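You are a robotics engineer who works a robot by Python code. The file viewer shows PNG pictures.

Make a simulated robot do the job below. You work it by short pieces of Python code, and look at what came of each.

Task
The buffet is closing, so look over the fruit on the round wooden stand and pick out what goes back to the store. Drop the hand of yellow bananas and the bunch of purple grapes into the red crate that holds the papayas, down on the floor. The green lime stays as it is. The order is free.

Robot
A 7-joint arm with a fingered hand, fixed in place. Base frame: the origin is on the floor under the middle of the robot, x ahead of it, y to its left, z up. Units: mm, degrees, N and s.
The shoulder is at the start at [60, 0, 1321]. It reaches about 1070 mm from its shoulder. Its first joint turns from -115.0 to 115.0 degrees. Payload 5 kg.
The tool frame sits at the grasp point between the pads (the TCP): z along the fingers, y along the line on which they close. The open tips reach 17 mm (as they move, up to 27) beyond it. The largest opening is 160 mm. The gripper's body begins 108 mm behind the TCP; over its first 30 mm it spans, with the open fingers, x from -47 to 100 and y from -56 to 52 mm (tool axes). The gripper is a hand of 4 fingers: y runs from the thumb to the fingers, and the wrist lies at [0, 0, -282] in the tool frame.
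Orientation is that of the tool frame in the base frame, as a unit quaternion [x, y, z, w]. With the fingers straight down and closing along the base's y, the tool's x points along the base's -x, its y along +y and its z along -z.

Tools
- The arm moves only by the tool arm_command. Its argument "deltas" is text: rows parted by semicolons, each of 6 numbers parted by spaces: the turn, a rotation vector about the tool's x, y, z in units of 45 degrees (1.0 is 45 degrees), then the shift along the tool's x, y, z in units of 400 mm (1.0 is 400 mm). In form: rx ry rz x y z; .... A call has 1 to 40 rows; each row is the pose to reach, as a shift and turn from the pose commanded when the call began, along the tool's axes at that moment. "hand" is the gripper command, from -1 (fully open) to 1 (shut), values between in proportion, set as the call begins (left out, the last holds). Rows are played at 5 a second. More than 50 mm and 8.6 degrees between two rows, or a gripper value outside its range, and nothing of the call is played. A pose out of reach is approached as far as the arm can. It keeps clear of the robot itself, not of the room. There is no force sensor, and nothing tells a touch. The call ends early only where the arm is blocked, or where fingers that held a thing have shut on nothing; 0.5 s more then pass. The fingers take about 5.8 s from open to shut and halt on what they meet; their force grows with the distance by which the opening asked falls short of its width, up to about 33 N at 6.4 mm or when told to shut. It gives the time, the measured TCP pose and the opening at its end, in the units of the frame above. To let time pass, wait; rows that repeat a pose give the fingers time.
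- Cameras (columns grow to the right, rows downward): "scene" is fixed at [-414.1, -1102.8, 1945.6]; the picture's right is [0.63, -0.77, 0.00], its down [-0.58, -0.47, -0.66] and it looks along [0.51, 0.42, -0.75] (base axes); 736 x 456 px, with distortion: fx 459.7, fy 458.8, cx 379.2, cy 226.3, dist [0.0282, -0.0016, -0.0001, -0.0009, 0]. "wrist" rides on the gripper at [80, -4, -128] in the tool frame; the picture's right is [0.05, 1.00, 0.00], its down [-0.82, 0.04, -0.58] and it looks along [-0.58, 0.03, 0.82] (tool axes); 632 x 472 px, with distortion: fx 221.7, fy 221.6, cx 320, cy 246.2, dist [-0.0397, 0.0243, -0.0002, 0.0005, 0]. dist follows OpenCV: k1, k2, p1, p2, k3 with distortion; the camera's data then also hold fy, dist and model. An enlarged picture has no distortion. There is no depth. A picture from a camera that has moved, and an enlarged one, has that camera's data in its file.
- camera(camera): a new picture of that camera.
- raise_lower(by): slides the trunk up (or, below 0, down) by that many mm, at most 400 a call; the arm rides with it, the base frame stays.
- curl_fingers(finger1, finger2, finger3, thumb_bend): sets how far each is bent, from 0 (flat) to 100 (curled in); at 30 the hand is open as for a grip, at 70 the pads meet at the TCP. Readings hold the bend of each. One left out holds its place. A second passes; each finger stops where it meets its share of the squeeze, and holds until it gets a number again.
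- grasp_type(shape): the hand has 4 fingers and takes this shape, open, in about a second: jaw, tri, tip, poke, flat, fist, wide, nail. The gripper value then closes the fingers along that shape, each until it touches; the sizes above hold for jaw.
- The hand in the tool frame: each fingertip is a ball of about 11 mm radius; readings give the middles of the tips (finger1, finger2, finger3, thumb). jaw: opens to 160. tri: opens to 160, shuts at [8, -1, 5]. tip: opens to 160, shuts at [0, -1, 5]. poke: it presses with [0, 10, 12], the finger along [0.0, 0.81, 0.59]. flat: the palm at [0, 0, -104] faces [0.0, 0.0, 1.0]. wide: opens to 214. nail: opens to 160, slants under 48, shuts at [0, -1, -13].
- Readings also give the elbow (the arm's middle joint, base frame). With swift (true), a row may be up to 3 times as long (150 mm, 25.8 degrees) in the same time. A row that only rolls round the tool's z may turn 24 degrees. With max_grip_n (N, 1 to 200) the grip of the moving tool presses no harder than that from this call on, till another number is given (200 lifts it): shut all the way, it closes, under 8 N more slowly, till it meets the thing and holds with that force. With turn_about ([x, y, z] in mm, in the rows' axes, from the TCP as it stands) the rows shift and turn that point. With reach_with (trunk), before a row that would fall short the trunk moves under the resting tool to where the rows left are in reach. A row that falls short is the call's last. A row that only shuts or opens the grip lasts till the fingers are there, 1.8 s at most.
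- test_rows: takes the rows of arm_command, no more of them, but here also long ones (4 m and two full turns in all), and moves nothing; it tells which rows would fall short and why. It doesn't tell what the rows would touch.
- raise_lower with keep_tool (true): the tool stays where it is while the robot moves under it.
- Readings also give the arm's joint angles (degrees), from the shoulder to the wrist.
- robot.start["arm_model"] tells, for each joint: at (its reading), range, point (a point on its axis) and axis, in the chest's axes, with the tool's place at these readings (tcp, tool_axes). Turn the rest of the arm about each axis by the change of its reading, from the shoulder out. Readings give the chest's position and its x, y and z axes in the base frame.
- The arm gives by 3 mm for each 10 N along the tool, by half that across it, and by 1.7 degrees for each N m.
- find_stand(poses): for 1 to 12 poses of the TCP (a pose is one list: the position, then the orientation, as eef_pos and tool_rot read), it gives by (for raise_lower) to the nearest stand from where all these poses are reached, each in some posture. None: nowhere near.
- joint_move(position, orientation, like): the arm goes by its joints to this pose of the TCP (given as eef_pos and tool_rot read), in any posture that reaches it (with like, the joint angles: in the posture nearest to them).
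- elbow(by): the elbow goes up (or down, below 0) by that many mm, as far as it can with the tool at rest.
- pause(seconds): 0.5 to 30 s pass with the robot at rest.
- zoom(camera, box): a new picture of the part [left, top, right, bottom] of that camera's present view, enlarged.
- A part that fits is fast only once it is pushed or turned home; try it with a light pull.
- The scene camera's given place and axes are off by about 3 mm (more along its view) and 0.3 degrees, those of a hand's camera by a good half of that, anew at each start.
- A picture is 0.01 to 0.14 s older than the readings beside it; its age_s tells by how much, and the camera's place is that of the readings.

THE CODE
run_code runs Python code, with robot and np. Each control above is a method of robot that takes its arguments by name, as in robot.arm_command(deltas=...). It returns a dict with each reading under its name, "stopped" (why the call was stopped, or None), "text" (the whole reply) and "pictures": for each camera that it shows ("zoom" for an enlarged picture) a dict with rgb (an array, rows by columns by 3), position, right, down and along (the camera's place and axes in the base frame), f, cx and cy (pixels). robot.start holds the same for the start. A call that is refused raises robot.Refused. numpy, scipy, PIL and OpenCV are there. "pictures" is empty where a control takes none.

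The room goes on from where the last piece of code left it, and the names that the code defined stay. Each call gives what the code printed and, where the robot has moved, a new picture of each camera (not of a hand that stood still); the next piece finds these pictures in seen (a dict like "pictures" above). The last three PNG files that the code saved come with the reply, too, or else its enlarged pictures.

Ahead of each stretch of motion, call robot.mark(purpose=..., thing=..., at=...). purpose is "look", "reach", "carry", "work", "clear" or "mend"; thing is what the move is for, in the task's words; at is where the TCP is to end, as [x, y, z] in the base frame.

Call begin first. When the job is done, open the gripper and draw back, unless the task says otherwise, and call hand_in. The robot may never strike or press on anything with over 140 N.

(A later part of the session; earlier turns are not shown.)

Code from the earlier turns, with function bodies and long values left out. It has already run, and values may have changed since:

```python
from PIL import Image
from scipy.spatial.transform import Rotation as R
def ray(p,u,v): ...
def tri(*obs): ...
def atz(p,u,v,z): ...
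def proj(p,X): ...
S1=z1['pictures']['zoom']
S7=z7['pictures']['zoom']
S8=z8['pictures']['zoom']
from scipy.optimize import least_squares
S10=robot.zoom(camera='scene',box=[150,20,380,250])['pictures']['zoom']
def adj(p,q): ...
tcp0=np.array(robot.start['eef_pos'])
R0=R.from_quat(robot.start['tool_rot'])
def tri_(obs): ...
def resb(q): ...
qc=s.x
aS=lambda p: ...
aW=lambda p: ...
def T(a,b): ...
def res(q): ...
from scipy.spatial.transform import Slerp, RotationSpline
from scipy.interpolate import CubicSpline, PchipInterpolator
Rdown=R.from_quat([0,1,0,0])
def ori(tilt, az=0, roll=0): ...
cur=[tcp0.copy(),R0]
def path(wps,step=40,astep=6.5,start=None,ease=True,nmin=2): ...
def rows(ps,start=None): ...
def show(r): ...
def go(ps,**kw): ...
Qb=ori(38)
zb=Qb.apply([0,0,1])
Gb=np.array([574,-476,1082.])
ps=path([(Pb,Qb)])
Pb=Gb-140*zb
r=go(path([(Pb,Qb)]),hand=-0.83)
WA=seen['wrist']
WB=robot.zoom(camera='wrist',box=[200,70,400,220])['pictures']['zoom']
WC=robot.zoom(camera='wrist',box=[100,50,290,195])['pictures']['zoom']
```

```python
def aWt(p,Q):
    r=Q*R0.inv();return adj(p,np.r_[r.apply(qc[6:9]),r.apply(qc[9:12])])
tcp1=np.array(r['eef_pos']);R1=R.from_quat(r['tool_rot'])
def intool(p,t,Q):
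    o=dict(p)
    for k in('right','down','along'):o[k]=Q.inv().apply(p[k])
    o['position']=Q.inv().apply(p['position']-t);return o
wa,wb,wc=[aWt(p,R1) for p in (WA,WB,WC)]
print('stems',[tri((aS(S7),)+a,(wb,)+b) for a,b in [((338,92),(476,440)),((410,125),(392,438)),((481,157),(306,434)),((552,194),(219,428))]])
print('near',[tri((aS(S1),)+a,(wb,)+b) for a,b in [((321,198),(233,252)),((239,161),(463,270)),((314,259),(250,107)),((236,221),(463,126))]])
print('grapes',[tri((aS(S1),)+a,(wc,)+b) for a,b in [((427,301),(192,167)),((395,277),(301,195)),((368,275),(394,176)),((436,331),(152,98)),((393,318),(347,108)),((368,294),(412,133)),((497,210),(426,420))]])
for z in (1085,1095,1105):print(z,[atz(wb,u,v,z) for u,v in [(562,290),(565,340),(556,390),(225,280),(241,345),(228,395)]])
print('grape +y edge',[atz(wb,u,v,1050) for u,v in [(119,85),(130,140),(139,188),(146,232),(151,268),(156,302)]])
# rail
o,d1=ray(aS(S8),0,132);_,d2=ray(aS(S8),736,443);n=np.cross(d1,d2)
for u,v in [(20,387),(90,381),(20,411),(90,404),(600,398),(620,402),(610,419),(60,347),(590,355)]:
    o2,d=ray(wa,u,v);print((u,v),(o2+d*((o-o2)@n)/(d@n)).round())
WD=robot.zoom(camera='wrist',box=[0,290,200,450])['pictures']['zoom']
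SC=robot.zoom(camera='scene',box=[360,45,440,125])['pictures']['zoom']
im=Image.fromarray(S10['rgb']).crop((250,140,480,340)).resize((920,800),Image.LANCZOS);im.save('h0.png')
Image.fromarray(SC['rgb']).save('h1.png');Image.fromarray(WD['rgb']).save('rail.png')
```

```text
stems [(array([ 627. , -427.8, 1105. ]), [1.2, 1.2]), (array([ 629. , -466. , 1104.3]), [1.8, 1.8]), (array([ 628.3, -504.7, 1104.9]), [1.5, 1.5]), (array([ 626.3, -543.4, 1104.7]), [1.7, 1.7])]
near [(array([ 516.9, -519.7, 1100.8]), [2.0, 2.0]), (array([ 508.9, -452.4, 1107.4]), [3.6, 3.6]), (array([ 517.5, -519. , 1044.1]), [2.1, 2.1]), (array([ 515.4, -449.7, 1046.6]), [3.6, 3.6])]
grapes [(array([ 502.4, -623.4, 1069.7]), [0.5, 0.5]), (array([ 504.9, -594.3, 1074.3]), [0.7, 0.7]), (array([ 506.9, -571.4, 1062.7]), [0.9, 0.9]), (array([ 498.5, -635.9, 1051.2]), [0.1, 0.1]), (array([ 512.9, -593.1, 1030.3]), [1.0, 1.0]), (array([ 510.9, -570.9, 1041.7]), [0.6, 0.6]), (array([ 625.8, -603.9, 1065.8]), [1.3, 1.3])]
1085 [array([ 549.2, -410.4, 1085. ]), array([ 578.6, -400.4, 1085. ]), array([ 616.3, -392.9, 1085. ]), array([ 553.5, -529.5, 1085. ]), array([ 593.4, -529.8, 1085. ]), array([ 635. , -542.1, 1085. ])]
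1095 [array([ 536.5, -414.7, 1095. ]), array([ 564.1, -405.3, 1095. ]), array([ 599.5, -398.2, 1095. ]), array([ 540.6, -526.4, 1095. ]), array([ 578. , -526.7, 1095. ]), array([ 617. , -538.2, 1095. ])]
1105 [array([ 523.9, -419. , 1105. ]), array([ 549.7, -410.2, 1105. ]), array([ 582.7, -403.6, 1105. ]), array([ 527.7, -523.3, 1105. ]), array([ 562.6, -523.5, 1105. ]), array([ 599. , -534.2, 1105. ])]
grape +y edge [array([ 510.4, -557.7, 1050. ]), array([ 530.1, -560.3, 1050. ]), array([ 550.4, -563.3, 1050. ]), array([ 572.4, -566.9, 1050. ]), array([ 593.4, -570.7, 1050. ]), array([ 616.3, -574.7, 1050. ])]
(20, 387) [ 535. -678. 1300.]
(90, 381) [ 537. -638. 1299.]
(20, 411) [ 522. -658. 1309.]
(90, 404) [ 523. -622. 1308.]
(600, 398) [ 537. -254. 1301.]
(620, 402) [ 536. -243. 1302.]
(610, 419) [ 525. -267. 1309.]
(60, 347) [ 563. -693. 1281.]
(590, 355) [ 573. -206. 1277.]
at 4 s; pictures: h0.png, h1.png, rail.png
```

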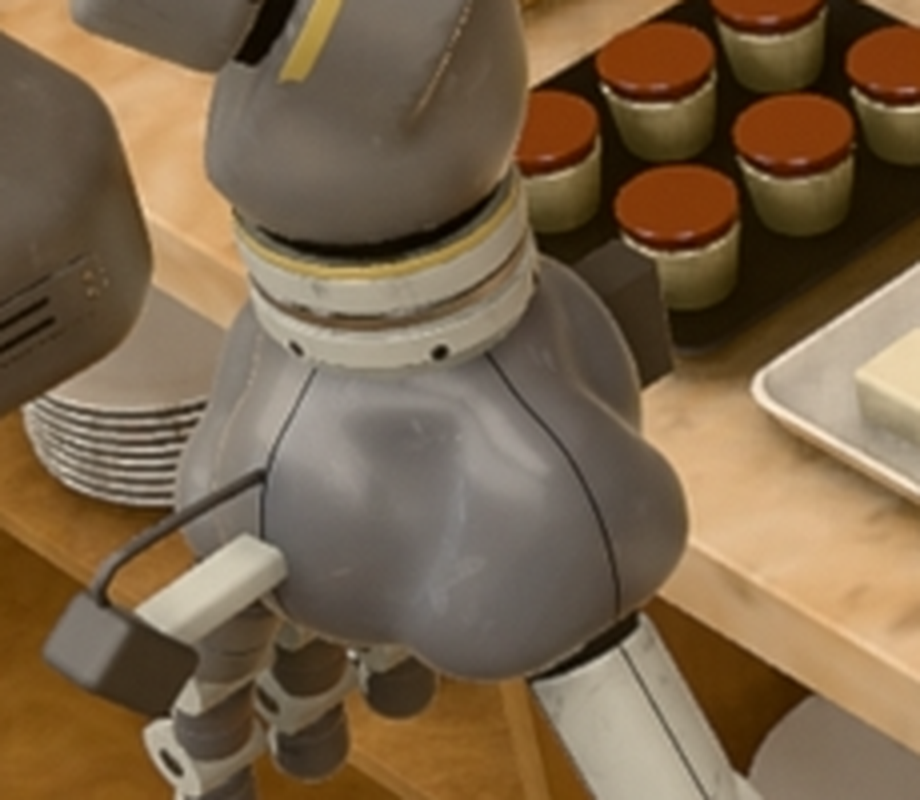

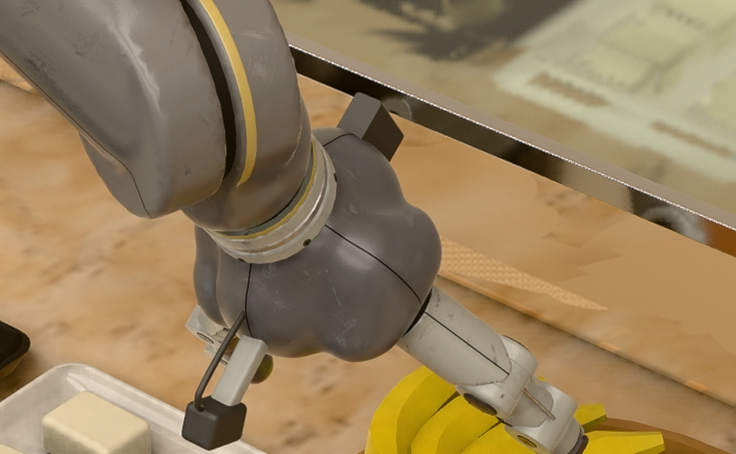

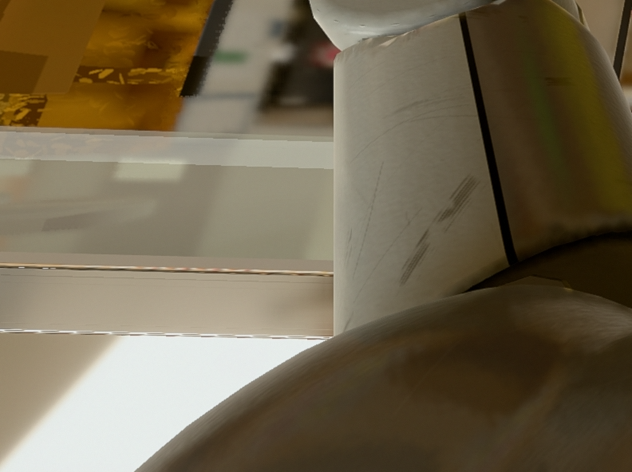

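```python
a0=intool(aS(S10),tcp0,R0);a1=intool(aS(SC),tcp1,R1)
for a,b in [((404.25,200),(359,92)),((413.75,206),(381,101)),((418.75,232.5),(404,136)),((250+42/4,140+655/4),(181,433)),((250+160/4,140+733/4),(210,451)),((250+199/4,140+655/4),(246,405))]:
    X,e=tri((a0,)+a,(a1,)+b);print(X,e,(tcp1+R1.apply(X)).round())
am=robot.start['arm_model'];q0=np.array(am['at']);AX=np.array(am['axis']);AX/=np.linalg.norm(AX,axis=1)[:,None];PT=np.array(am['point']);RG=np.array(am['range'])
Rt0=R.from_matrix(np.array(am['tool_axes']).T)
def fk(q,cz=1321.2):
    Rr=np.eye(3);t=np.zeros(3);pts=[]
    for i in range(7):
        pts.append(Rr@PT[i]+t)
        Ri=R.from_rotvec(AX[i]*np.radians(q[i]-q0[i])).as_matrix()
        t=t+Rr@(PT[i]-Ri@PT[i]);Rr=Rr@Ri
    c=np.array([0.2,0.9,cz])
    return Rr@np.array(am['tcp'])+t+c,R.from_matrix(Rr)*Rt0,np.array(pts)+c
def ik(p,Q,qs,cz,w=0.02):
    def f(q):
        a,b,_=fk(q,cz);return np.r_[a-p,np.degrees((b*Q.inv()).as_rotvec())*5,w*(q-qs)]
    s=least_squares(f,np.clip(qs,RG[:,0]+.1,RG[:,1]-.1),bounds=(RG[:,0],RG[:,1]));return s.x,np.linalg.norm(s.fun[:6])
qn=np.array(r['joint angles']);print(fk(qn)[0],fk(qn)[2].round())
qg,e=ik(Gb,Qb,qn,1321.2);print(qg.round(),e,fk(qg)[2].round())
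for cz in (921,821,721,621,521):
    for p,Q in (([100,-690,125],ori(15,-90)),([100,-690,125],ori(38,-90)),([100,-490,80],ori(30,0))):
        q,e=ik(np.array(p,float),Q,np.array([85,70,0,60,0,40,80 if p[1]<-600 else 150.]),cz);print(cz,p,q.round(),round(e,1))
```

```text
[ -64.7    7.9 -154. ] [0.3, 0.3] [ 445. -469. 1354.]
[ -65.5   -3.2 -152.2] [0.5, 0.5] [ 447. -480. 1353.]
[ -64.2   -5.2 -123.9] [0.8, 0.8] [ 463. -482. 1330.]
[ 100.2    7.9 -141.6] [0.7, 0.7] [ 323. -469. 1243.]
[  94.    -4.2 -123.3] [7.7, 7.7] [ 339. -481. 1232.]
[  75.3   -9.6 -134.4] [0.6, 0.6] [ 347. -487. 1252.]
[ 490.21601845 -474.84811105 1192.60627409] [[ 6.000e+01  1.000e+00  1.221e+03]
 [ 6.000e+01  1.000e+00  1.321e+03]
 [ 8.600e+01 -4.800e+01  1.423e+03]
 [ 1.630e+02 -1.920e+02  1.643e+03]
 [ 2.210e+02 -2.980e+02  1.590e+03]
 [ 3.170e+02 -4.750e+02  1.415e+03]
 [ 3.600e+02 -4.750e+02  1.360e+03]]
[ 58.  44.   4.  95.  50.  37. 156.] 0.0029370425725119263 [[ 6.000e+01  1.000e+00  1.221e+03]
 [ 6.000e+01  1.000e+00  1.321e+03]
 [ 1.030e+02 -6.700e+01  1.405e+03]
 [ 2.210e+02 -2.490e+02  1.572e+03]
 [ 2.890e+02 -3.380e+02  1.504e+03]
 [ 4.010e+02 -4.760e+02  1.304e+03]
 [ 4.440e+02 -4.760e+02  1.249e+03]]
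921 [100, -690, 125] [ 94. 129.  73.  12. 100. -36. 115.] 24.1
921 [100, -690, 125] [ 69. 129. -48.  30. 164.  12. 163.] 0.2
921 [100, -490, 80] [106. 129.  15.  24.  10.  49. 123.] 0.0
821 [100, -690, 125] [105. 109.  42.  45. 108. -36. 139.] 0.0
821 [100, -690, 125] [ 66. 105. -27.  64. 164.  26. 132.] 0.1
821 [100, -490, 80] [112. 104.  14.  63.  21.  33. 119.] 0.0
721 [100, -690, 125] [104.  90.  30.  65. 116. -31. 146.] 0.0
721 [100, -690, 125] [ 67.  88. -23.  82. 160.  30. 126.] 0.0
721 [100, -490, 80] [112.  88.  12.  82.  31.  30. 115.] 0.0
621 [100, -690, 125] [105.  76.  29.  77. 123. -32. 146.] 0.0
621 [100, -690, 125] [ 63.  76. -28.  95. 150.  30. 134.] 0.0
621 [100, -490, 80] [112.  73.  12.  96.  33.  31. 116.] 0.0
521 [100, -690, 125] [108.  64.  32.  84. 132. -37. 143.] 0.0
521 [100, -690, 125] [ 60.  63. -31. 103. 138.  27. 144.] 0.0
521 [100, -490, 80] [112.  60.  12. 105.  30.  35. 120.] 0.0
at 4 s; pictures: none, as the robot has not moved
```

```python
Gb=np.array([568,-467,1080.])
robot.mark(purpose='reach',thing='hand of yellow bananas',at=Gb.tolist())
r=go(path([(Gb-80*zb,Qb),(Gb,Qb)],step=24))
SD=robot.zoom(camera='scene',box=[360,60,500,200])['pictures']['zoom']
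```

```text
stopped None
clock 5.8
eef_pos [567.8, -468.8, 1079.5]
tool_rot [0.0, 0.946, -0.003, 0.325]
finger_gap 147.3
bend [33.0, 33.0, 33.0, 33.0]
fingertips [[30.5, 84.2, 5.9], [-0.3, 83.8, 6.4], [-29.8, 84.2, 6.2], [-0.8, -88.4, 4.1]]
joint angles [58.1, 43.0, 5.0, 97.2, 52.0, 36.0, 153.8]
elbow [214.9, -246.4, 1576.9]
trunk travel left (down, up) [-930.0, 60.0]
at 6 s; pictures: scene, wrist, 030_zoom.png
```

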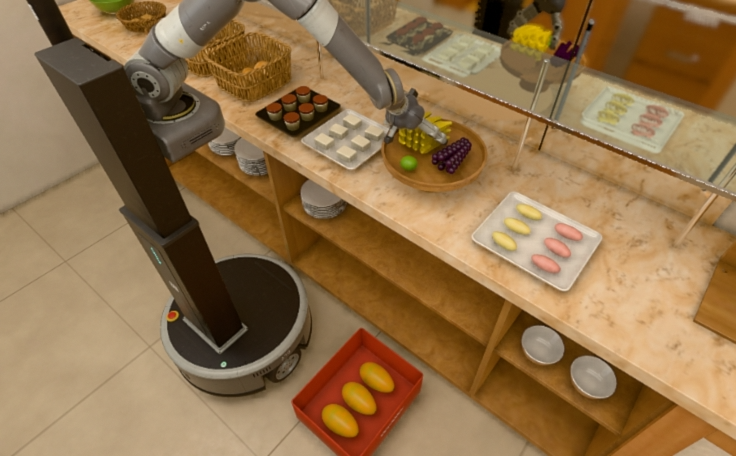

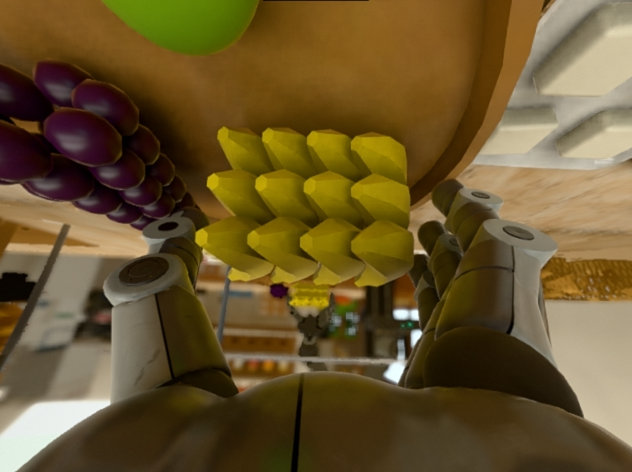

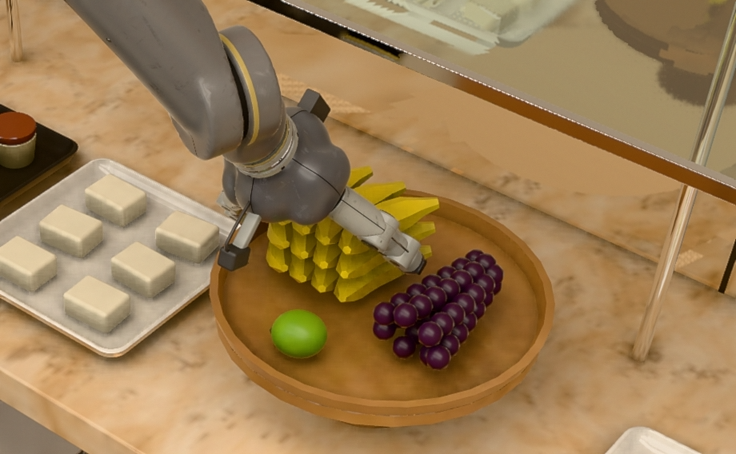

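```python
print(proj(aS(SD),atz(aS(S7),552,194,1105)),proj(aS(SD),atz(aS(S1),314,259,1040)))
r=go([(cur[0],cur[1])]*2,hand=1,max_grip_n=24)
print(r['text'])
SD=robot.zoom(camera='scene',box=[360,60,500,200])['pictures']['zoom']
```

```text
[[437.36667943 203.01528014]] [[341.86300591 300.64546345]]
stopped None
clock 8.6
eef_pos [567.9, -468.3, 1078.9]
tool_rot [-0.001, 0.945, 0.002, 0.326]
finger_gap 117.6
bend [46.0, 40.0, 41.0, 38.0]
fingertips [[29.6, 58.9, 6.2], [-0.1, 70.6, 6.1], [-30.1, 68.6, 5.8], [0.4, -85.2, 2.9]]
joint angles [58.1, 43.1, 4.9, 97.1, 51.8, 36.5, 154.0]
elbow [216.3, -248.9, 1575.7]
trunk travel left (down, up) [-930.0, 60.0]
clock: 8.6
eef_pos: [567.9, -468.3, 1078.9]
tool_rot: [-0.001, 0.945, 0.002, 0.326]
finger_gap: 117.6
shape: jaw
bend: [46.0, 40.0, 41.0, 38.0]
fingertips: [[29.6, 58.9, 6.2], [-0.1, 70.6, 6.1], [-30.1, 68.6, 5.8], [0.4, -85.2, 2.9]]
joint angles: [58.1, 43.1, 4.9, 97.1, 51.8, 36.5, 154.0]
elbow: [216.3, -248.9, 1575.7]
joints allow a turn about the tool's z of: [30.0, -360.0]
trunk travel left (down, up): [-930.0, 60.0]
chest position: [0.2, 0.5, 1321.2]
chest axes: [[1.0, 0.0, 0.0], [0.0, 1.0, 0.0004], [0.0, -0.0004, 1.0]]
at 9 s; pictures: scene, wrist, 033_zoom.png
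```

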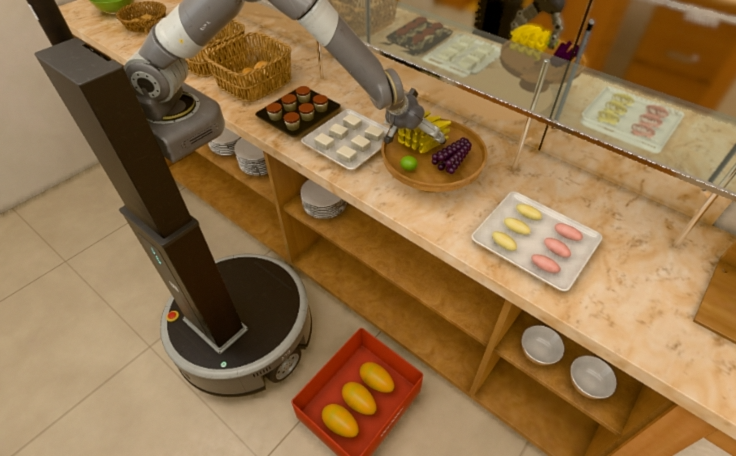

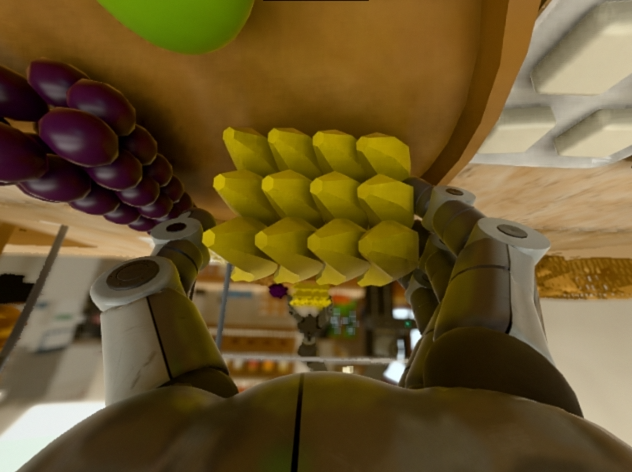

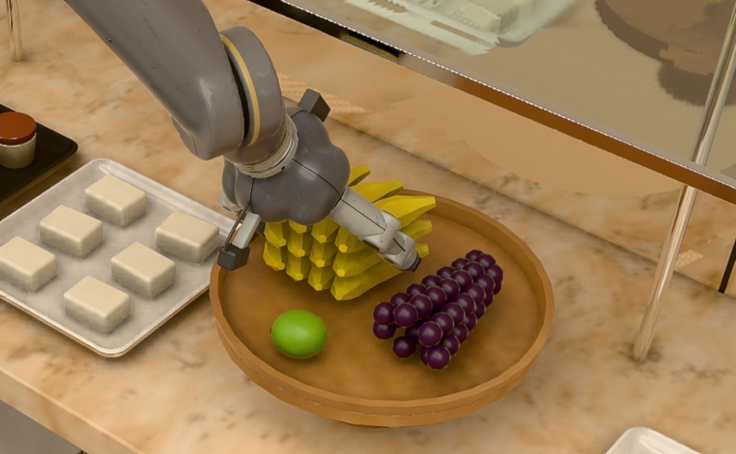

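```python
a=robot.zoom(camera='wrist',box=[120,170,280,300])['pictures']['zoom']
b=robot.zoom(camera='wrist',box=[360,150,520,290])['pictures']['zoom']
c=robot.zoom(camera='scene',box=[405,105,475,165])['pictures']['zoom']
```

```text
at 9 s; pictures: 035_zoom.png, 036_zoom.png, 037_zoom.png
```

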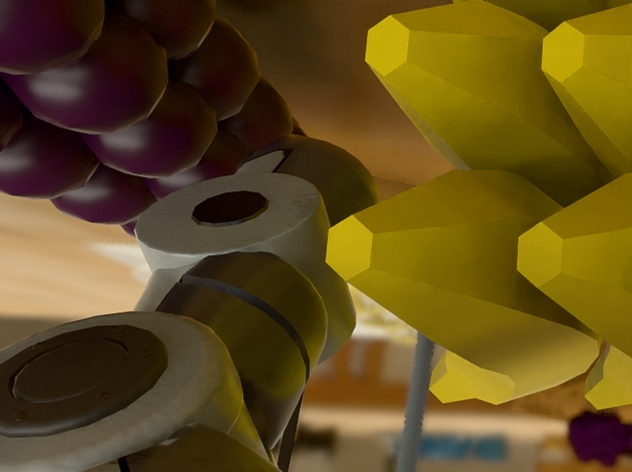

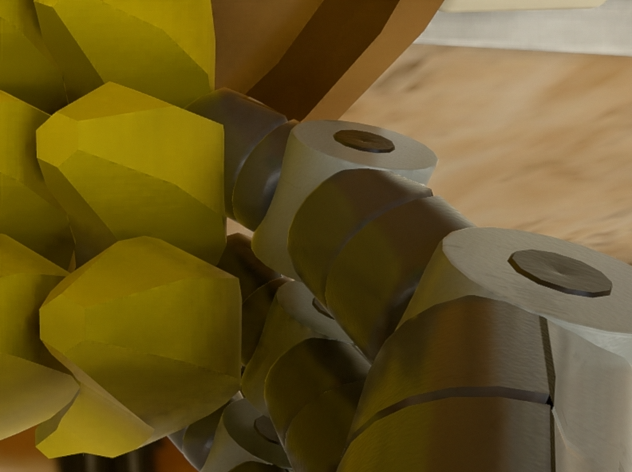

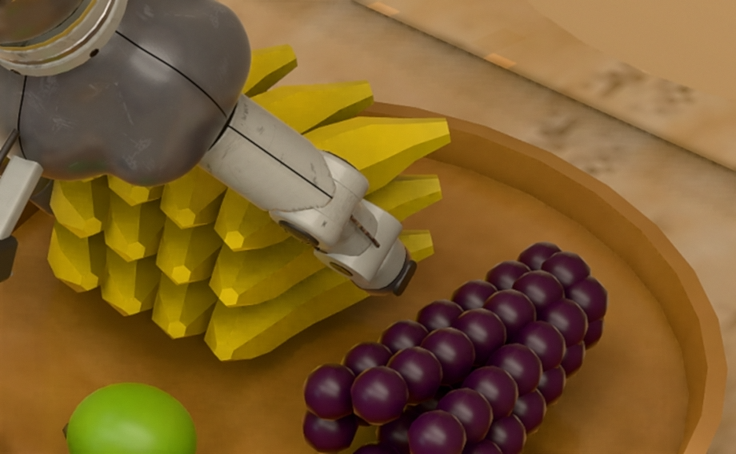

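```python
robot.mark(purpose='carry',thing='hand of yellow bananas',at=[100,-680,135])
r=go(path([(Gb+[-12,0,32],Qb)],step=12))
SD=robot.zoom(camera='scene',box=[360,60,500,200])['pictures']['zoom']
```

```text
stopped None
clock 9.9
eef_pos [555.5, -466.9, 1113.3]
tool_rot [-0.002, 0.946, 0.002, 0.325]
finger_gap 117.6
bend [46.0, 40.0, 41.0, 38.0]
fingertips [[29.6, 58.9, 6.2], [-0.1, 70.6, 6.1], [-30.1, 68.6, 5.8], [0.1, -82.5, 3.5]]
joint angles [57.5, 38.9, 2.8, 98.5, 48.7, 39.8, 156.0]
elbow [209.0, -231.0, 1597.3]
trunk travel left (down, up) [-930.0, 60.0]
at 10 s; pictures: scene, wrist, 039_zoom.png
```

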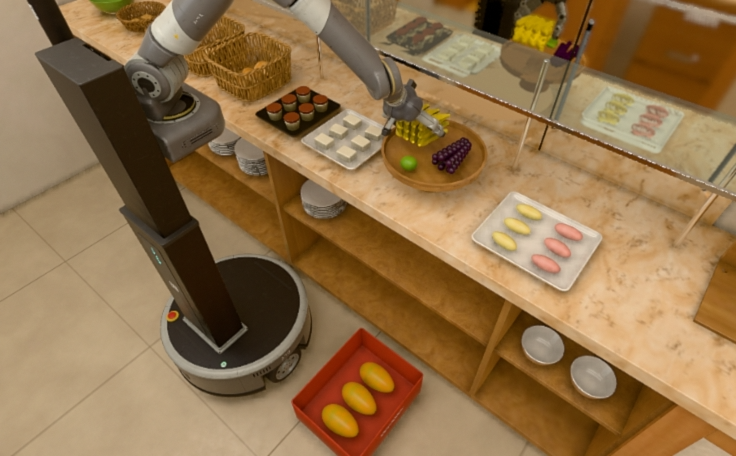

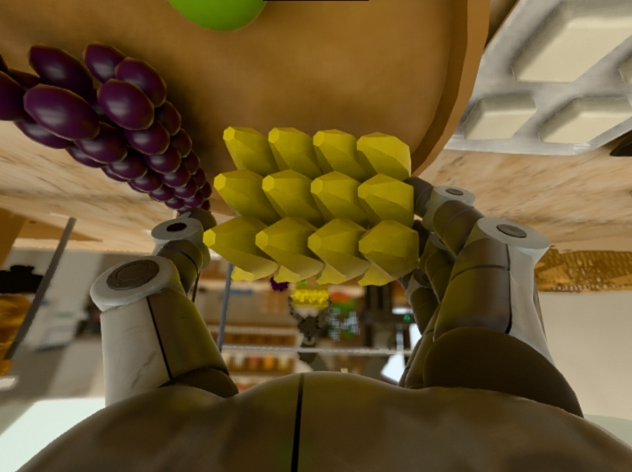

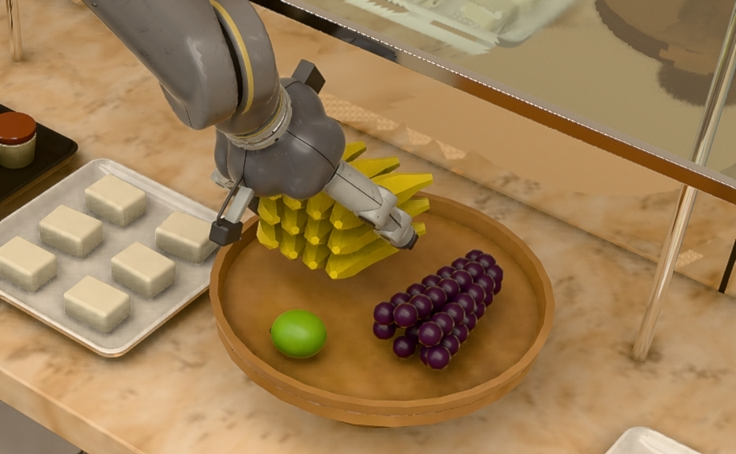

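```python
wps=[(np.array([485,-468,1178.]),Qb),(np.array([330,-505,1185.]),ori(35,-20)),(np.array([150,-620,1080.]),ori(24,-62)),(np.array([100,-672,890.]),ori(13,-90))]
ps=path(wps,step=34,astep=5.5);print(len(ps))
t=robot.test_rows(deltas=rows(ps))['text'];print(t)
if t.startswith('every row'):
    r=go(ps)
```

```text
24
would fall short: row 20, 21, 22, 23, 24 (row 20: the arm would meet the robot's body; short by 29.0 mm and 4.0 degrees; another posture of the arm reaches the last pose; with reach_with the robot looks for a place from which the rows are in reach)
fingertips at the last pose, as now bent (base frame): [[160.0, -645.0, 877.0], [172.0, -674.0, 884.0], [170.0, -703.0, 891.0], [18.0, -673.0, 887.0]]
at 10 s; pictures: scene, wrist
```

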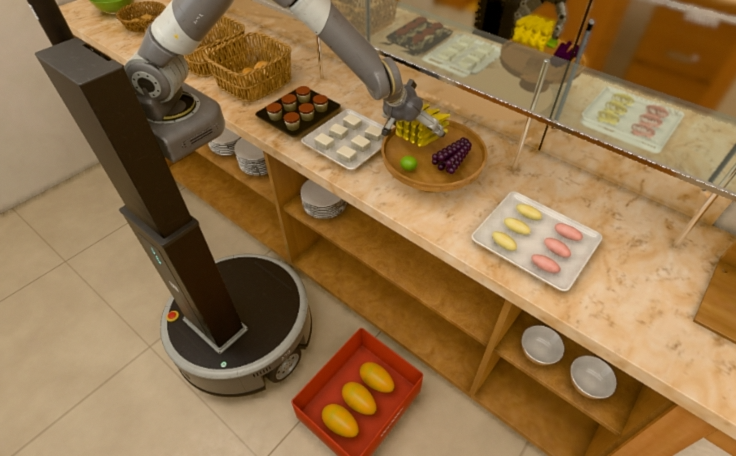

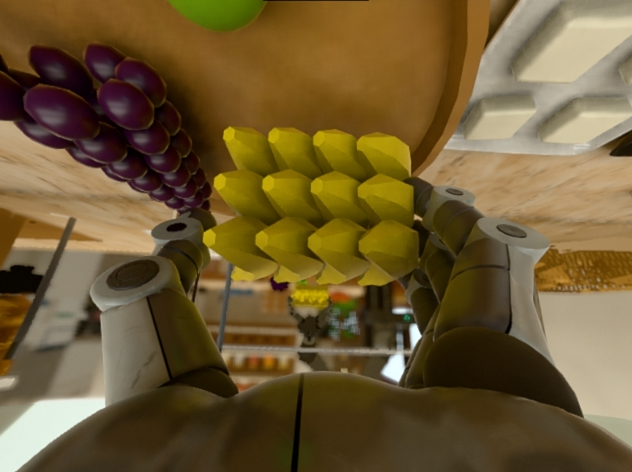

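```python
q=np.array(r['joint angles'])
for i,(p,Q) in enumerate(ps):
    q,e=ik(p,Q,q,1321.2);print(i+1,p.round(),q.round(),round(e,1))
def tst(wps,**k):
    ps=path(wps,**k);t=robot.test_rows(deltas=rows(ps))['text'].split('\n')[0];print(len(ps),t);
    import re
    m=re.search(r'row (\d+)',t)
    if m:print('   first short',ps[int(m.group(1))-1][0].round())
    return ps
base=[(np.array([485,-468,1178.]),Qb),(np.array([330,-520,1185.]),ori(32,-22))]
for tilt in (0,8,13,25):
    tst(base+[(np.array([100,-675,1110.]),ori(tilt,-90)),(np.array([100,-682,890.]),ori(tilt,-90))],step=34,astep=5.5)
```

```text
1 [ 549. -467. 1123.] [ 58.  37.   3.  99.  48.  41. 156.] 0.0
2 [ 532. -467. 1145.] [ 59.  34.   2. 101.  46.  43. 156.] 0.0
3 [ 507. -468. 1169.] [ 60.  31.   1. 103.  44.  46. 156.] 0.0
4 [ 481. -468. 1178.] [ 62.  28.   0. 106.  43.  47. 154.] 0.0
5 [ 451. -472. 1181.] [ 63.  25.  -1. 109.  45.  46. 155.] 0.0
6 [ 417. -479. 1183.] [ 65.  23.  -3. 112.  46.  45. 155.] 0.0
7 [ 383. -488. 1184.] [ 67.  21.  -4. 115.  46.  44. 156.] 0.0
8 [ 351. -498. 1185.] [ 68.  20.  -6. 116.  47.  44. 157.] 0.0
9 [ 323. -508. 1185.] [ 69.  19.  -8. 117.  47.  43. 159.] 0.0
10 [ 296. -520. 1181.] [ 69.  19. -10. 117.  46.  41. 163.] 0.0
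11 [ 270. -533. 1174.] [ 70.  20. -12. 117.  46.  40. 166.] 0.0
12 [ 244. -549. 1162.] [ 70.  22. -14. 116.  46.  38. 170.] 0.0
13 [ 220. -565. 1149.] [ 68.  24. -18. 115.  48.  38. 172.] 0.0
14 [ 198. -581. 1133.] [ 62.  28. -27. 114.  52.  39. 172.] 0.0
15 [ 179. -596. 1115.] [ 56.  33. -36. 112.  57.  41. 172.] 0.0
16 [ 162. -610. 1097.] [ 50.  40. -46. 110.  63.  46. 172.] 0.0
17 [ 149. -621. 1078.] [ 43.  51. -57. 108.  69.  55. 172.] 0.0
18 [ 138. -631. 1057.] [ 37.  67. -71. 105.  75.  72. 172.] 0.0
19 [ 127. -641. 1030.] [ 35. 100. -94. 102.  83. 106. 172.] 0.1
20 [ 118. -649. 1000.] [  48.  129. -123.   99.   90.  142.  172.] 17.0
21 [ 110. -658.  967.] [  64.  139. -147.   95.   89.  163.  172.] 40.9
22 [ 104. -665.  931.] [  64.  139. -145.   92.   86.  164.  172.] 65.4
23 [ 101. -670.  903.] [  64.  138. -142.   90.   85.  164.  172.] 85.4
24 [ 100. -672.  890.] [  64.  138. -141.   89.   84.  164.  172.] 95.2
30 would fall short: row 25, 26, 27, 28, 29, 30 (row 25: the arm would meet the robot's body; short by 26.0 mm and 0.0 degrees; another posture of the arm reaches the last pose; with reach_with the robot looks for a place from which the rows are in reach)
   first short [ 100. -679. 1054.]
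30 would fall short: row 22, 23, 24, 25, 26, 27, 28, 29, 30 (row 22: the arm would meet the robot's body; short by 5.0 mm and 2.0 degrees; another posture of the arm reaches the last pose; with reach_with the robot looks for a place from which the rows are in reach)
   first short [ 100. -674. 1114.]
29 would fall short: row 21, 22, 23, 24, 25, 26, 27, 28, 29 (row 21: the arm would meet the robot's body; short by 12.0 mm and 5.0 degrees; another posture of the arm reaches the last pose; with reach_with the robot looks for a place from which the rows are in reach)
   first short [ 101. -673. 1116.]
29 would fall short: row 20, 21, 22, 23, 24, 25, 26, 27, 28, 29 (row 20: the arm would meet the robot's body; short by 14.0 mm and 5.0 degrees; another posture of the arm reaches the last pose; with reach_with the robot looks for a place from which the rows are in reach)
   first short [ 105. -669. 1125.]
at 10 s; pictures: scene, wrist
```

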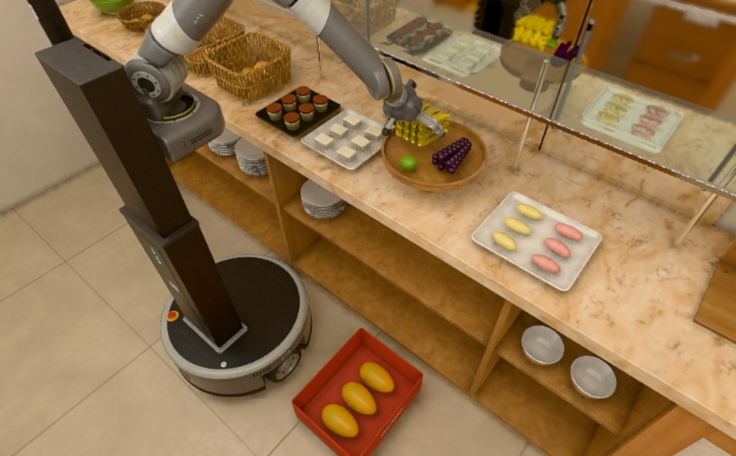

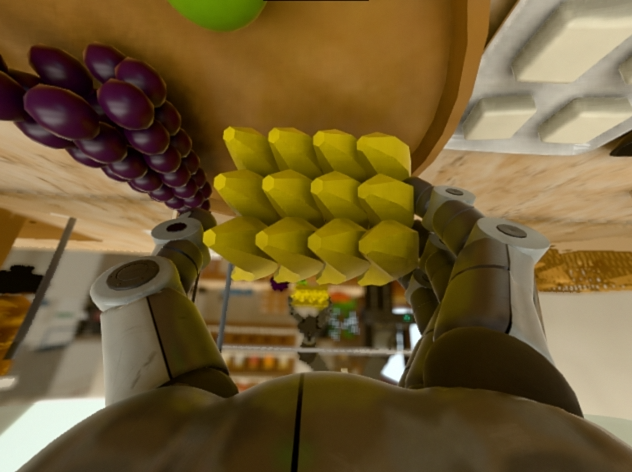

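```python
qn=np.array(r['joint angles'])
def sim(ps,q=None,cz=1321.2,every=3):
    q=qn.copy() if q is None else q
    for i,(p,Q) in enumerate(ps):
        q,e=ik(p,Q,q,cz)
        if i%every==0 or i==len(ps)-1:print('  ',i+1,p.round(),q.round(),round(e,1),fk(q,cz)[2][3].round())
    return q
A=lambda *a:np.array(a,float)
base=[(A(485,-468,1178),Qb),(A(330,-520,1185),ori(38,-5))]
for zend,tilt in ((850,13),(750,13),(750,25)):
    ps=tst(base+[(A(170,-620,1080),ori(38,-20)),(A(120,-660,zend+80),ori(35,-50)),(A(100,-682,zend),ori(tilt,-90))],step=40,astep=6.5)
    sim(ps)
```

```text
26 would fall short: row 22, 23, 24, 25, 26 (row 22: joint 7 at its end (1 is at the shoulder); short by 3.0 mm and 2.0 degrees; another posture of the arm reaches the last pose; with reach_with the robot looks for a place from which the rows are in reach)
   first short [ 104. -677.  869.]
   1 [ 547. -467. 1125.] [ 58.  37.   2. 100.  48.  41. 156.] 0.0 [ 202. -223. 1606.]
   4 [ 465. -470. 1180.] [ 64.  27.  -0. 107.  43.  48. 152.] 0.0 [ 154. -190. 1647.]
   7 [ 350. -511. 1185.] [ 74.  26.  -3. 109.  40.  56. 143.] 0.0 [ 114. -195. 1653.]
   10 [ 250. -565. 1157.] [ 83.  31.  -6. 106.  41.  59. 137.] 0.0 [  85. -228. 1634.]
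   13 [ 172. -618. 1084.] [ 90.  42.  -7. 100.  48.  56. 132.] 0.0 [  57. -285. 1585.]
   16 [ 134. -648.  984.] [ 91.  51.  -7. 100.  70.  41. 132.] 0.0 [  51. -324. 1534.]
   19 [ 115. -665.  912.] [ 88.  58.  -7.  98.  90.  28. 137.] 0.0 [  70. -348. 1492.]
   22 [ 104. -677.  869.] [ 59.  74. -42.  90.  90.  46. 172.] 3.4 [ 232. -340. 1398.]
   25 [ 100. -682.  850.] [104.  71.  25.  80. 133. -30. 137.] 0.0 [ -12. -369. 1415.]
   26 [ 100. -682.  850.] [103.  71.  25.  79. 134. -32. 139.] 0.0 [  -9. -371. 1412.]
28 every row is in reach
   1 [ 547. -467. 1125.] [ 58.  37.   2. 100.  48.  41. 156.] 0.0 [ 202. -223. 1606.]
   4 [ 465. -470. 1180.] [ 64.  27.   0. 107.  43.  48. 152.] 0.0 [ 154. -190. 1647.]
   7 [ 352. -510. 1185.] [ 74.  26.  -3. 109.  40.  56. 143.] 0.0 [ 115. -195. 1653.]
   10 [ 250. -565. 1159.] [ 83.  31.  -7. 105.  41.  59. 137.] 0.0 [  85. -228. 1635.]
   13 [ 173. -618. 1085.] [ 90.  41.  -7. 100.  47.  56. 132.] 0.0 [  58. -284. 1586.]
   16 [ 142. -641.  974.] [ 92.  53.  -5.  99.  67.  43. 128.] 0.0 [  45. -330. 1524.]
   19 [ 124. -656.  851.] [ 93.  67.  -3.  93.  93.  33. 118.] 0.0 [  40. -370. 1436.]
   22 [ 112. -668.  795.] [ 90.  73.  -3.  87. 101.  21. 134.] 0.0 [  61. -380. 1397.]
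   25 [ 103. -678.  759.] [104.  81.  23.  77. 115. -16. 136.] 0.0 [ -20. -379. 1345.]
   28 [ 100. -682.  750.] [102.  85.  26.  69. 126. -30. 141.] 0.0 [  -6. -382. 1323.]
27 every row is in reach
   1 [ 547. -467. 1125.] [ 58.  37.   2. 100.  48.  41. 156.] 0.0 [ 202. -223. 1606.]
   4 [ 464. -470. 1180.] [ 64.  27.  -0. 107.  43.  48. 152.] 0.0 [ 154. -190. 1647.]
   7 [ 349. -512. 1185.] [ 74.  26.  -3. 109.  40.  56. 143.] 0.0 [ 114. -195. 1653.]
   10 [ 246. -567. 1156.] [ 83.  31.  -7. 105.  41.  59. 137.] 0.0 [  84. -230. 1633.]
   13 [ 171. -619. 1081.] [ 90.  42.  -7.  99.  48.  56. 132.] 0.0 [  57. -286. 1583.]
   16 [ 141. -642.  966.] [ 92.  54.  -5.  98.  68.  42. 128.] 0.0 [  44. -333. 1519.]
   19 [ 123. -657.  845.] [ 93.  68.  -3.  93.  95.  33. 117.] 0.0 [  42. -371. 1432.]
   22 [ 110. -670.  788.] [ 87.  74.  -6.  88. 117.  25. 121.] 0.0 [  76. -381. 1390.]
   25 [ 102. -679.  753.] [ 82.  79.  -8.  82. 134.  12. 133.] 0.0 [ 111. -383. 1360.]
   27 [ 100. -682.  750.] [ 80.  79.  -8.  80. 139.   6. 138.] 0.0 [ 120. -382. 1356.]
at 10 s; pictures: scene, wrist
```

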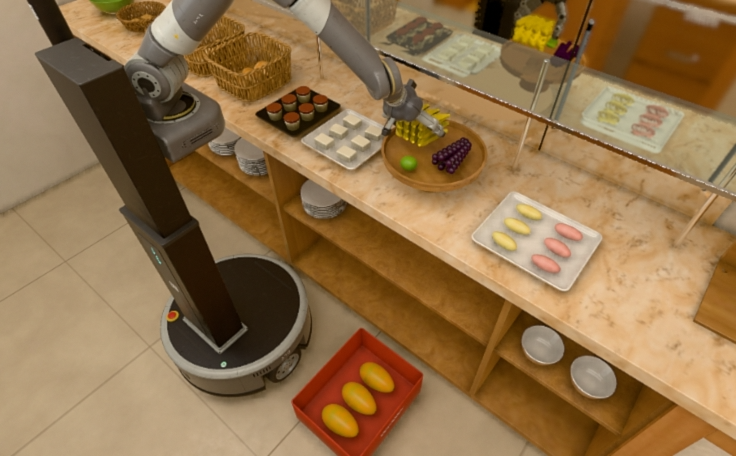

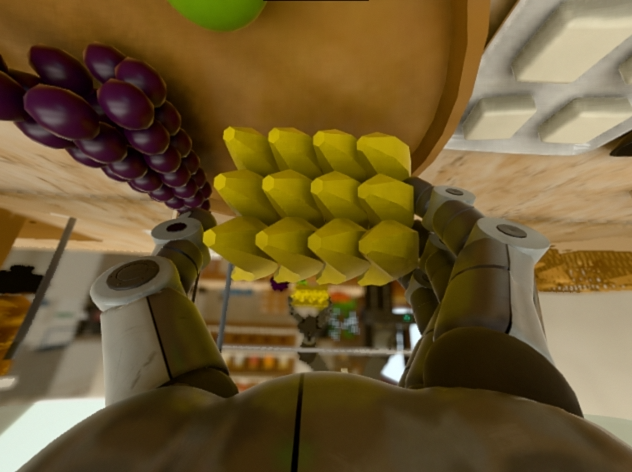

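```python
Qd=ori(13,-90)
ps=tst(base+[(A(170,-620,1080),ori(38,-18)),(A(118,-662,840),ori(33,-48)),(A(102,-680,760),Qd)],step=35,astep=5)
sim(ps,every=2)
t=robot.test_rows(deltas=rows(ps+[(A(102,-685,720),Qd),(A(102,-688,680),Qd)]))['text'];print(t)
if t.startswith('every row'):
    r=go(ps)
```

```text
32 would fall short: row 28, 29, 30, 31, 32 (row 28: joint 7 at its end (1 is at the shoulder); short by 8.0 mm and 4.0 degrees; another posture of the arm reaches the last pose; with reach_with the robot looks for a place from which the rows are in reach)
   first short [ 104. -677.  771.]
   1 [ 548. -467. 1123.] [ 58.  37.   3. 100.  48.  41. 156.] 0.0 [ 202. -224. 1605.]
   3 [ 504. -468. 1171.] [ 61.  30.   1. 103.  44.  46. 156.] 0.0 [ 173. -198. 1635.]
   5 [ 444. -475. 1181.] [ 66.  26.  -0. 108.  43.  49. 151.] 0.0 [ 146. -188. 1650.]
   7 [ 375. -500. 1184.] [ 72.  26.  -3. 109.  41.  54. 145.] 0.0 [ 122. -192. 1653.]
   9 [ 312. -529. 1183.] [ 77.  26.  -5. 108.  39.  58. 141.] 0.0 [ 103. -202. 1650.]
   11 [ 251. -564. 1159.] [ 83.  31.  -6. 105.  40.  60. 137.] 0.0 [  85. -229. 1634.]
   13 [ 198. -600. 1117.] [ 88.  37.  -7. 101.  43.  59. 133.] 0.0 [  67. -265. 1604.]
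   15 [ 166. -623. 1070.] [ 90.  43.  -7.  98.  48.  56. 132.] 0.0 [  54. -294. 1575.]
   17 [ 146. -639. 1001.] [ 91.  50.  -7.  98.  59.  48. 131.] 0.0 [  49. -322. 1538.]
   19 [ 131. -651.  920.] [ 92.  59.  -5.  95.  72.  39. 128.] 0.0 [  42. -351. 1486.]
   21 [ 121. -659.  855.] [ 93.  67.  -3.  92.  86.  32. 125.] 0.0 [  42. -369. 1439.]
   23 [ 115. -666.  823.] [ 90.  70.  -4.  89.  93.  26. 131.] 0.0 [  56. -376. 1418.]
   25 [ 110. -671.  799.] [ 87.  73.  -6.  85.  90.  21. 148.] 0.0 [  77. -380. 1399.]
   27 [ 106. -676.  779.] [ 76.  77. -19.  81.  85.  26. 172.] 0.0 [ 142. -376. 1370.]
   29 [ 103. -679.  765.] [ 87.  76.  -1.  82.  90.   5. 172.] 24.9 [  79. -384. 1376.]
   31 [ 102. -680.  760.] [104.  83.  28.  71. 122. -30. 143.] 0.0 [ -16. -380. 1331.]
   32 [ 102. -680.  760.] [104.  84.  28.  71. 123. -32. 144.] 0.0 [ -13. -381. 1330.]
would fall short: row 28, 29, 30, 31, 32, 33, 34 (row 28: joint 7 at its end (1 is at the shoulder); short by 8.0 mm and 4.0 degrees; another posture of the arm reaches the last pose; with reach_with the robot looks for a place from which the rows are in reach)
fingertips at the last pose, as now bent (base frame): [[162.0, -661.0, 667.0], [174.0, -690.0, 674.0], [172.0, -719.0, 681.0], [20.0, -689.0, 677.0]]
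at 10 s; pictures: scene, wrist
```

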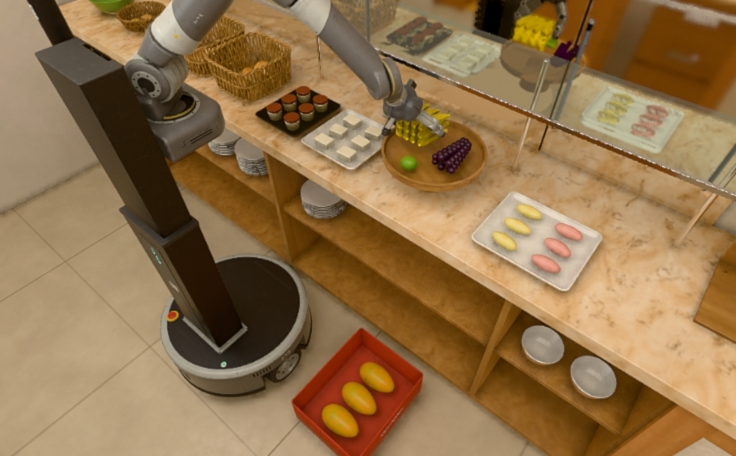

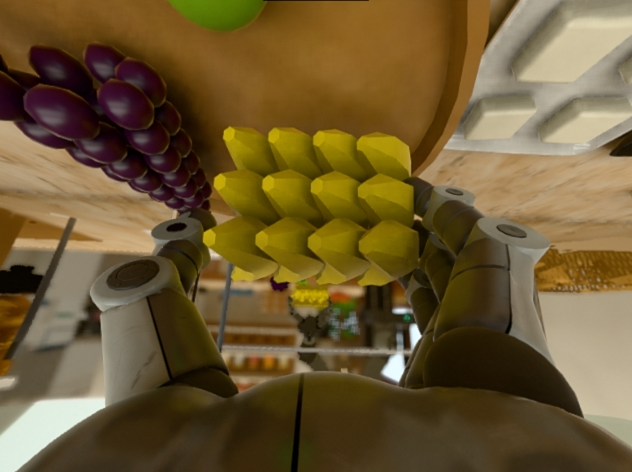

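```python
Qd=ori(18,-90)
w1=base+[(A(175,-615,1075),ori(40,-18)),(A(122,-660,880),ori(42,-50)),(A(102,-680,780),ori(36,-90))]
ps=tst(w1,step=36,astep=5.5)
qe=sim(ps,every=2)
ps2=path([(A(102,-686,700),Qd)],start=ps[-1],step=20,astep=4);sim(ps2,qe,every=1)
t=robot.test_rows(deltas=rows(ps+ps2))['text'];print(t)
```

```text
29 every row is in reach
   1 [ 548. -467. 1123.] [ 58.  37.   3. 100.  48.  41. 156.] 0.0 [ 202. -224. 1605.]
   3 [ 504. -468. 1171.] [ 61.  30.   1. 103.  44.  46. 156.] 0.0 [ 173. -198. 1635.]
   5 [ 444. -475. 1181.] [ 66.  26.  -0. 108.  43.  49. 151.] 0.0 [ 146. -188. 1650.]
   7 [ 374. -501. 1184.] [ 72.  26.  -3. 109.  41.  54. 145.] 0.0 [ 122. -192. 1653.]
   9 [ 312. -529. 1183.] [ 77.  26.  -5. 108.  40.  58. 141.] 0.0 [ 102. -202. 1650.]
   11 [ 253. -562. 1156.] [ 83.  31.  -6. 106.  42.  59. 136.] 0.0 [  84. -230. 1633.]
   13 [ 201. -596. 1111.] [ 88.  38.  -6. 102.  45.  59. 131.] 0.0 [  63. -268. 1603.]
   15 [ 168. -620. 1062.] [ 92.  44.  -6. 100.  52.  55. 128.] 0.0 [  47. -297. 1571.]
   17 [ 146. -638.  993.] [ 94.  51.  -4. 101.  69.  47. 122.] 0.0 [  33. -324. 1533.]
   19 [ 130. -652.  920.] [ 95.  60.  -2.  99.  89.  41. 112.] 0.0 [  25. -351. 1483.]
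   21 [ 120. -662.  871.] [ 93.  65.  -4.  98. 109.  39. 105.] 0.0 [  39. -367. 1446.]
   23 [ 112. -670.  835.] [ 88.  70.  -6.  97. 125.  37. 103.] 0.0 [  68. -375. 1420.]
   25 [ 106. -676.  805.] [ 83.  73.  -9.  94. 141.  34. 105.] 0.0 [ 102. -378. 1396.]
   27 [ 103. -679.  785.] [ 77.  76. -12.  92. 156.  29. 108.] 0.0 [ 139. -376. 1378.]
   29 [ 102. -680.  780.] [ 74.  77. -14.  91. 164.  26. 111.] 0.0 [ 160. -371. 1372.]
   1 [ 102. -680.  775.] [ 74.  77. -13.  89. 164.  24. 111.] 0.0 [ 155. -373. 1369.]
   2 [ 102. -681.  763.] [ 76.  78. -11.  87. 163.  19. 113.] 0.0 [ 143. -377. 1363.]
   3 [ 102. -682.  748.] [ 79.  80.  -8.  82. 162.  12. 114.] 0.0 [ 127. -381. 1352.]
   4 [ 102. -684.  732.] [ 82.  82.  -5.  78. 162.   5. 114.] 0.0 [ 109. -384. 1339.]
   5 [ 102. -685.  717.] [ 85.  84.  -1.  72. 162.  -2. 114.] 0.0 [  93. -386. 1323.]
   6 [ 102. -686.  705.] [ 87.  86.   1.  68. 163.  -8. 114.] 0.0 [  83. -387. 1308.]
   7 [ 102. -686.  700.] [ 88.  87.   3.  66. 163. -11. 114.] 0.0 [  78. -387. 1300.]
every row is in reach
fingertips at the last pose, as now bent (base frame): [[162.0, -660.0, 685.0], [174.0, -689.0, 694.0], [172.0, -717.0, 703.0], [20.0, -688.0, 697.0]]
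at 10 s; pictures: scene, wrist
```

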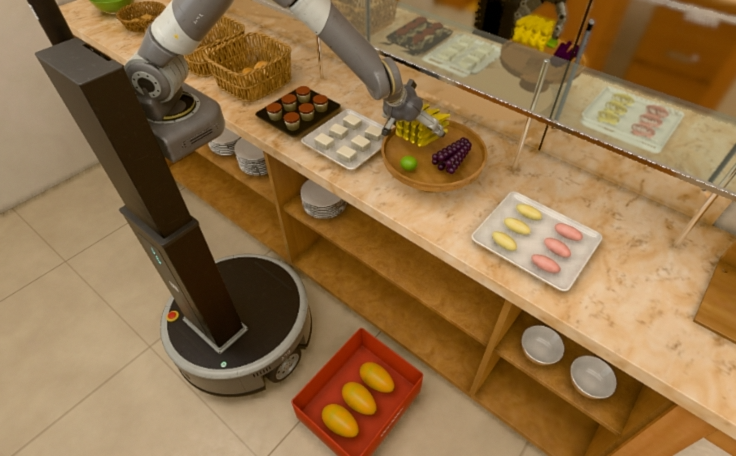

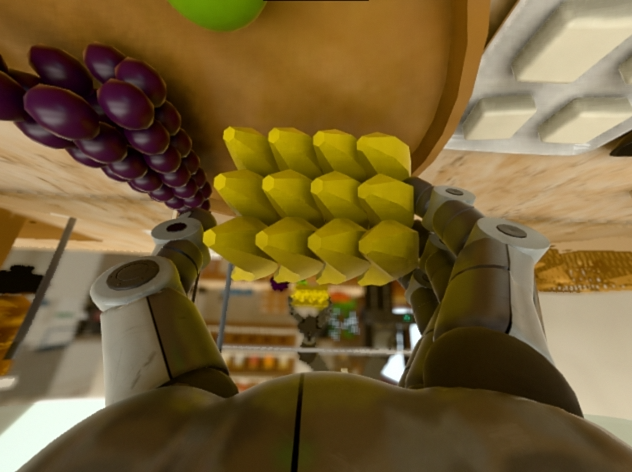

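```python
w1=base+[(A(175,-615,1075),ori(39,-18)),(A(122,-660,880),ori(39,-50)),(A(102,-680,780),ori(31,-90))]
ps=tst(w1,step=36,astep=5.5)
qe=sim(ps,every=4)
ps2=path([(A(102,-686,700),Qd)],start=ps[-1],step=20,astep=4);sim(ps2,qe,every=2)
t=robot.test_rows(deltas=rows(ps+ps2))['text'];print(t)
if t.startswith('every row'):
    r=go(ps)
```

```text
29 every row is in reach
   1 [ 548. -467. 1123.] [ 58.  37.   3. 100.  48.  41. 156.] 0.0 [ 202. -224. 1605.]
   5 [ 443. -475. 1181.] [ 66.  26.  -0. 108.  43.  49. 151.] 0.0 [ 146. -188. 1650.]
   9 [ 311. -529. 1183.] [ 77.  26.  -5. 108.  39.  58. 141.] 0.0 [ 102. -202. 1650.]
   13 [ 201. -596. 1110.] [ 88.  38.  -7. 102.  45.  59. 132.] 0.0 [  65. -267. 1603.]
   17 [ 146. -639.  992.] [ 93.  51.  -5. 100.  67.  45. 126.] 0.0 [  40. -324. 1534.]
   21 [ 120. -662.  870.] [ 91.  65.  -4.  97. 106.  35. 111.] 0.0 [  48. -365. 1451.]
   25 [ 106. -676.  804.] [ 82.  72. -10.  92. 135.  28. 115.] 0.0 [ 106. -377. 1401.]
   29 [ 102. -680.  780.] [ 74.  76. -14.  88. 154.  18. 124.] 0.0 [ 156. -372. 1377.]
   1 [ 102. -680.  775.] [ 75.  77. -13.  87. 153.  16. 125.] 0.0 [ 150. -374. 1374.]
   3 [ 102. -682.  748.] [ 81.  79.  -7.  80. 151.   7. 126.] 0.0 [ 119. -382. 1354.]
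   5 [ 102. -685.  717.] [ 87.  84.   1.  72. 151.  -5. 125.] 0.0 [  84. -387. 1322.]
   7 [ 102. -686.  700.] [ 89.  87.   5.  66. 152. -12. 123.] 0.0 [  68. -387. 1300.]
every row is in reach
fingertips at the last pose, as now bent (base frame): [[162.0, -660.0, 685.0], [174.0, -689.0, 694.0], [172.0, -717.0, 703.0], [20.0, -688.0, 697.0]]
stopped None
clock 16.2
eef_pos [103.7, -681.1, 780.2]
tool_rot [0.682, 0.681, -0.189, 0.19]
finger_gap 117.5
bend [46.0, 40.0, 41.0, 38.0]
fingertips [[29.6, 58.9, 6.2], [-0.1, 70.6, 6.1], [-30.1, 68.6, 5.8], [0.1, -82.5, 3.5]]
joint angles [74.2, 76.1, -14.2, 88.3, 153.8, 18.0, 124.2]
elbow [158.6, -375.5, 1379.4]
trunk travel left (down, up) [-930.0, 60.0]
at 16 s; pictures: scene, wrist
```

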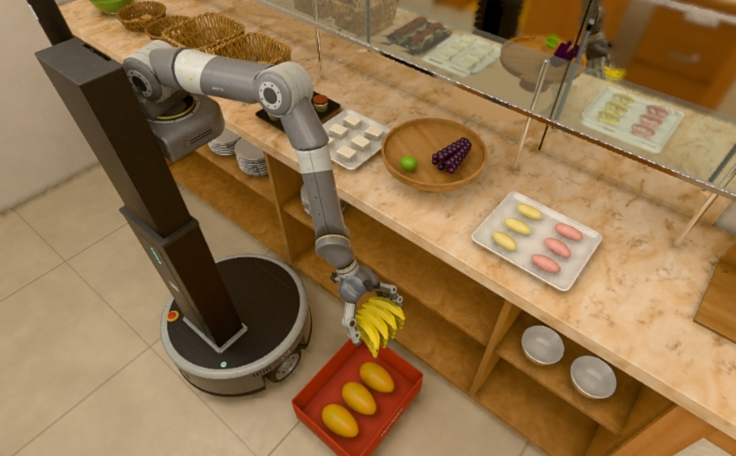

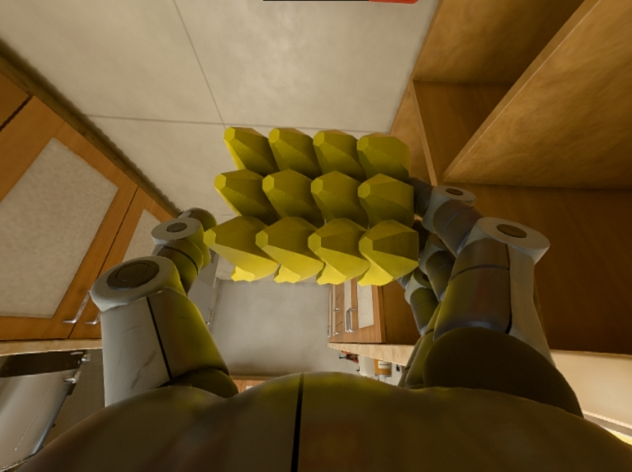

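```python
def trunk(by):
    r=robot.raise_lower(by=by)
    if r['stopped'] is None and np.linalg.norm(np.array(r['eef_pos'])-cur[0]-[0,0,by])<6: cur[0]=cur[0]+[0,0,by]
    else: cur[0],cur[1]=np.array(r['eef_pos']),R.from_quat(r['tool_rot']);print(r['text'])
    return r
r=trunk(-400)
if r['stopped'] is None: r=trunk(-140)
show(r)
SE=robot.zoom(camera='scene',box=[290,300,450,456])['pictures']['zoom']
```

```text
stopped None
clock 24.0
eef_pos [101.3, -681.4, 239.4]
tool_rot [0.68, 0.682, -0.189, 0.191]
finger_gap 117.5
bend [46.0, 40.0, 41.0, 38.0]
fingertips [[29.6, 58.9, 6.2], [-0.1, 70.6, 6.1], [-30.1, 68.6, 5.8], [0.1, -82.5, 3.5]]
joint angles [73.8, 76.1, -14.7, 88.3, 152.7, 18.3, 125.5]
elbow [159.9, -371.7, 836.6]
trunk travel left (down, up) [-390.0, 600.0]
at 24 s; pictures: scene, wrist, 064_zoom.png
```

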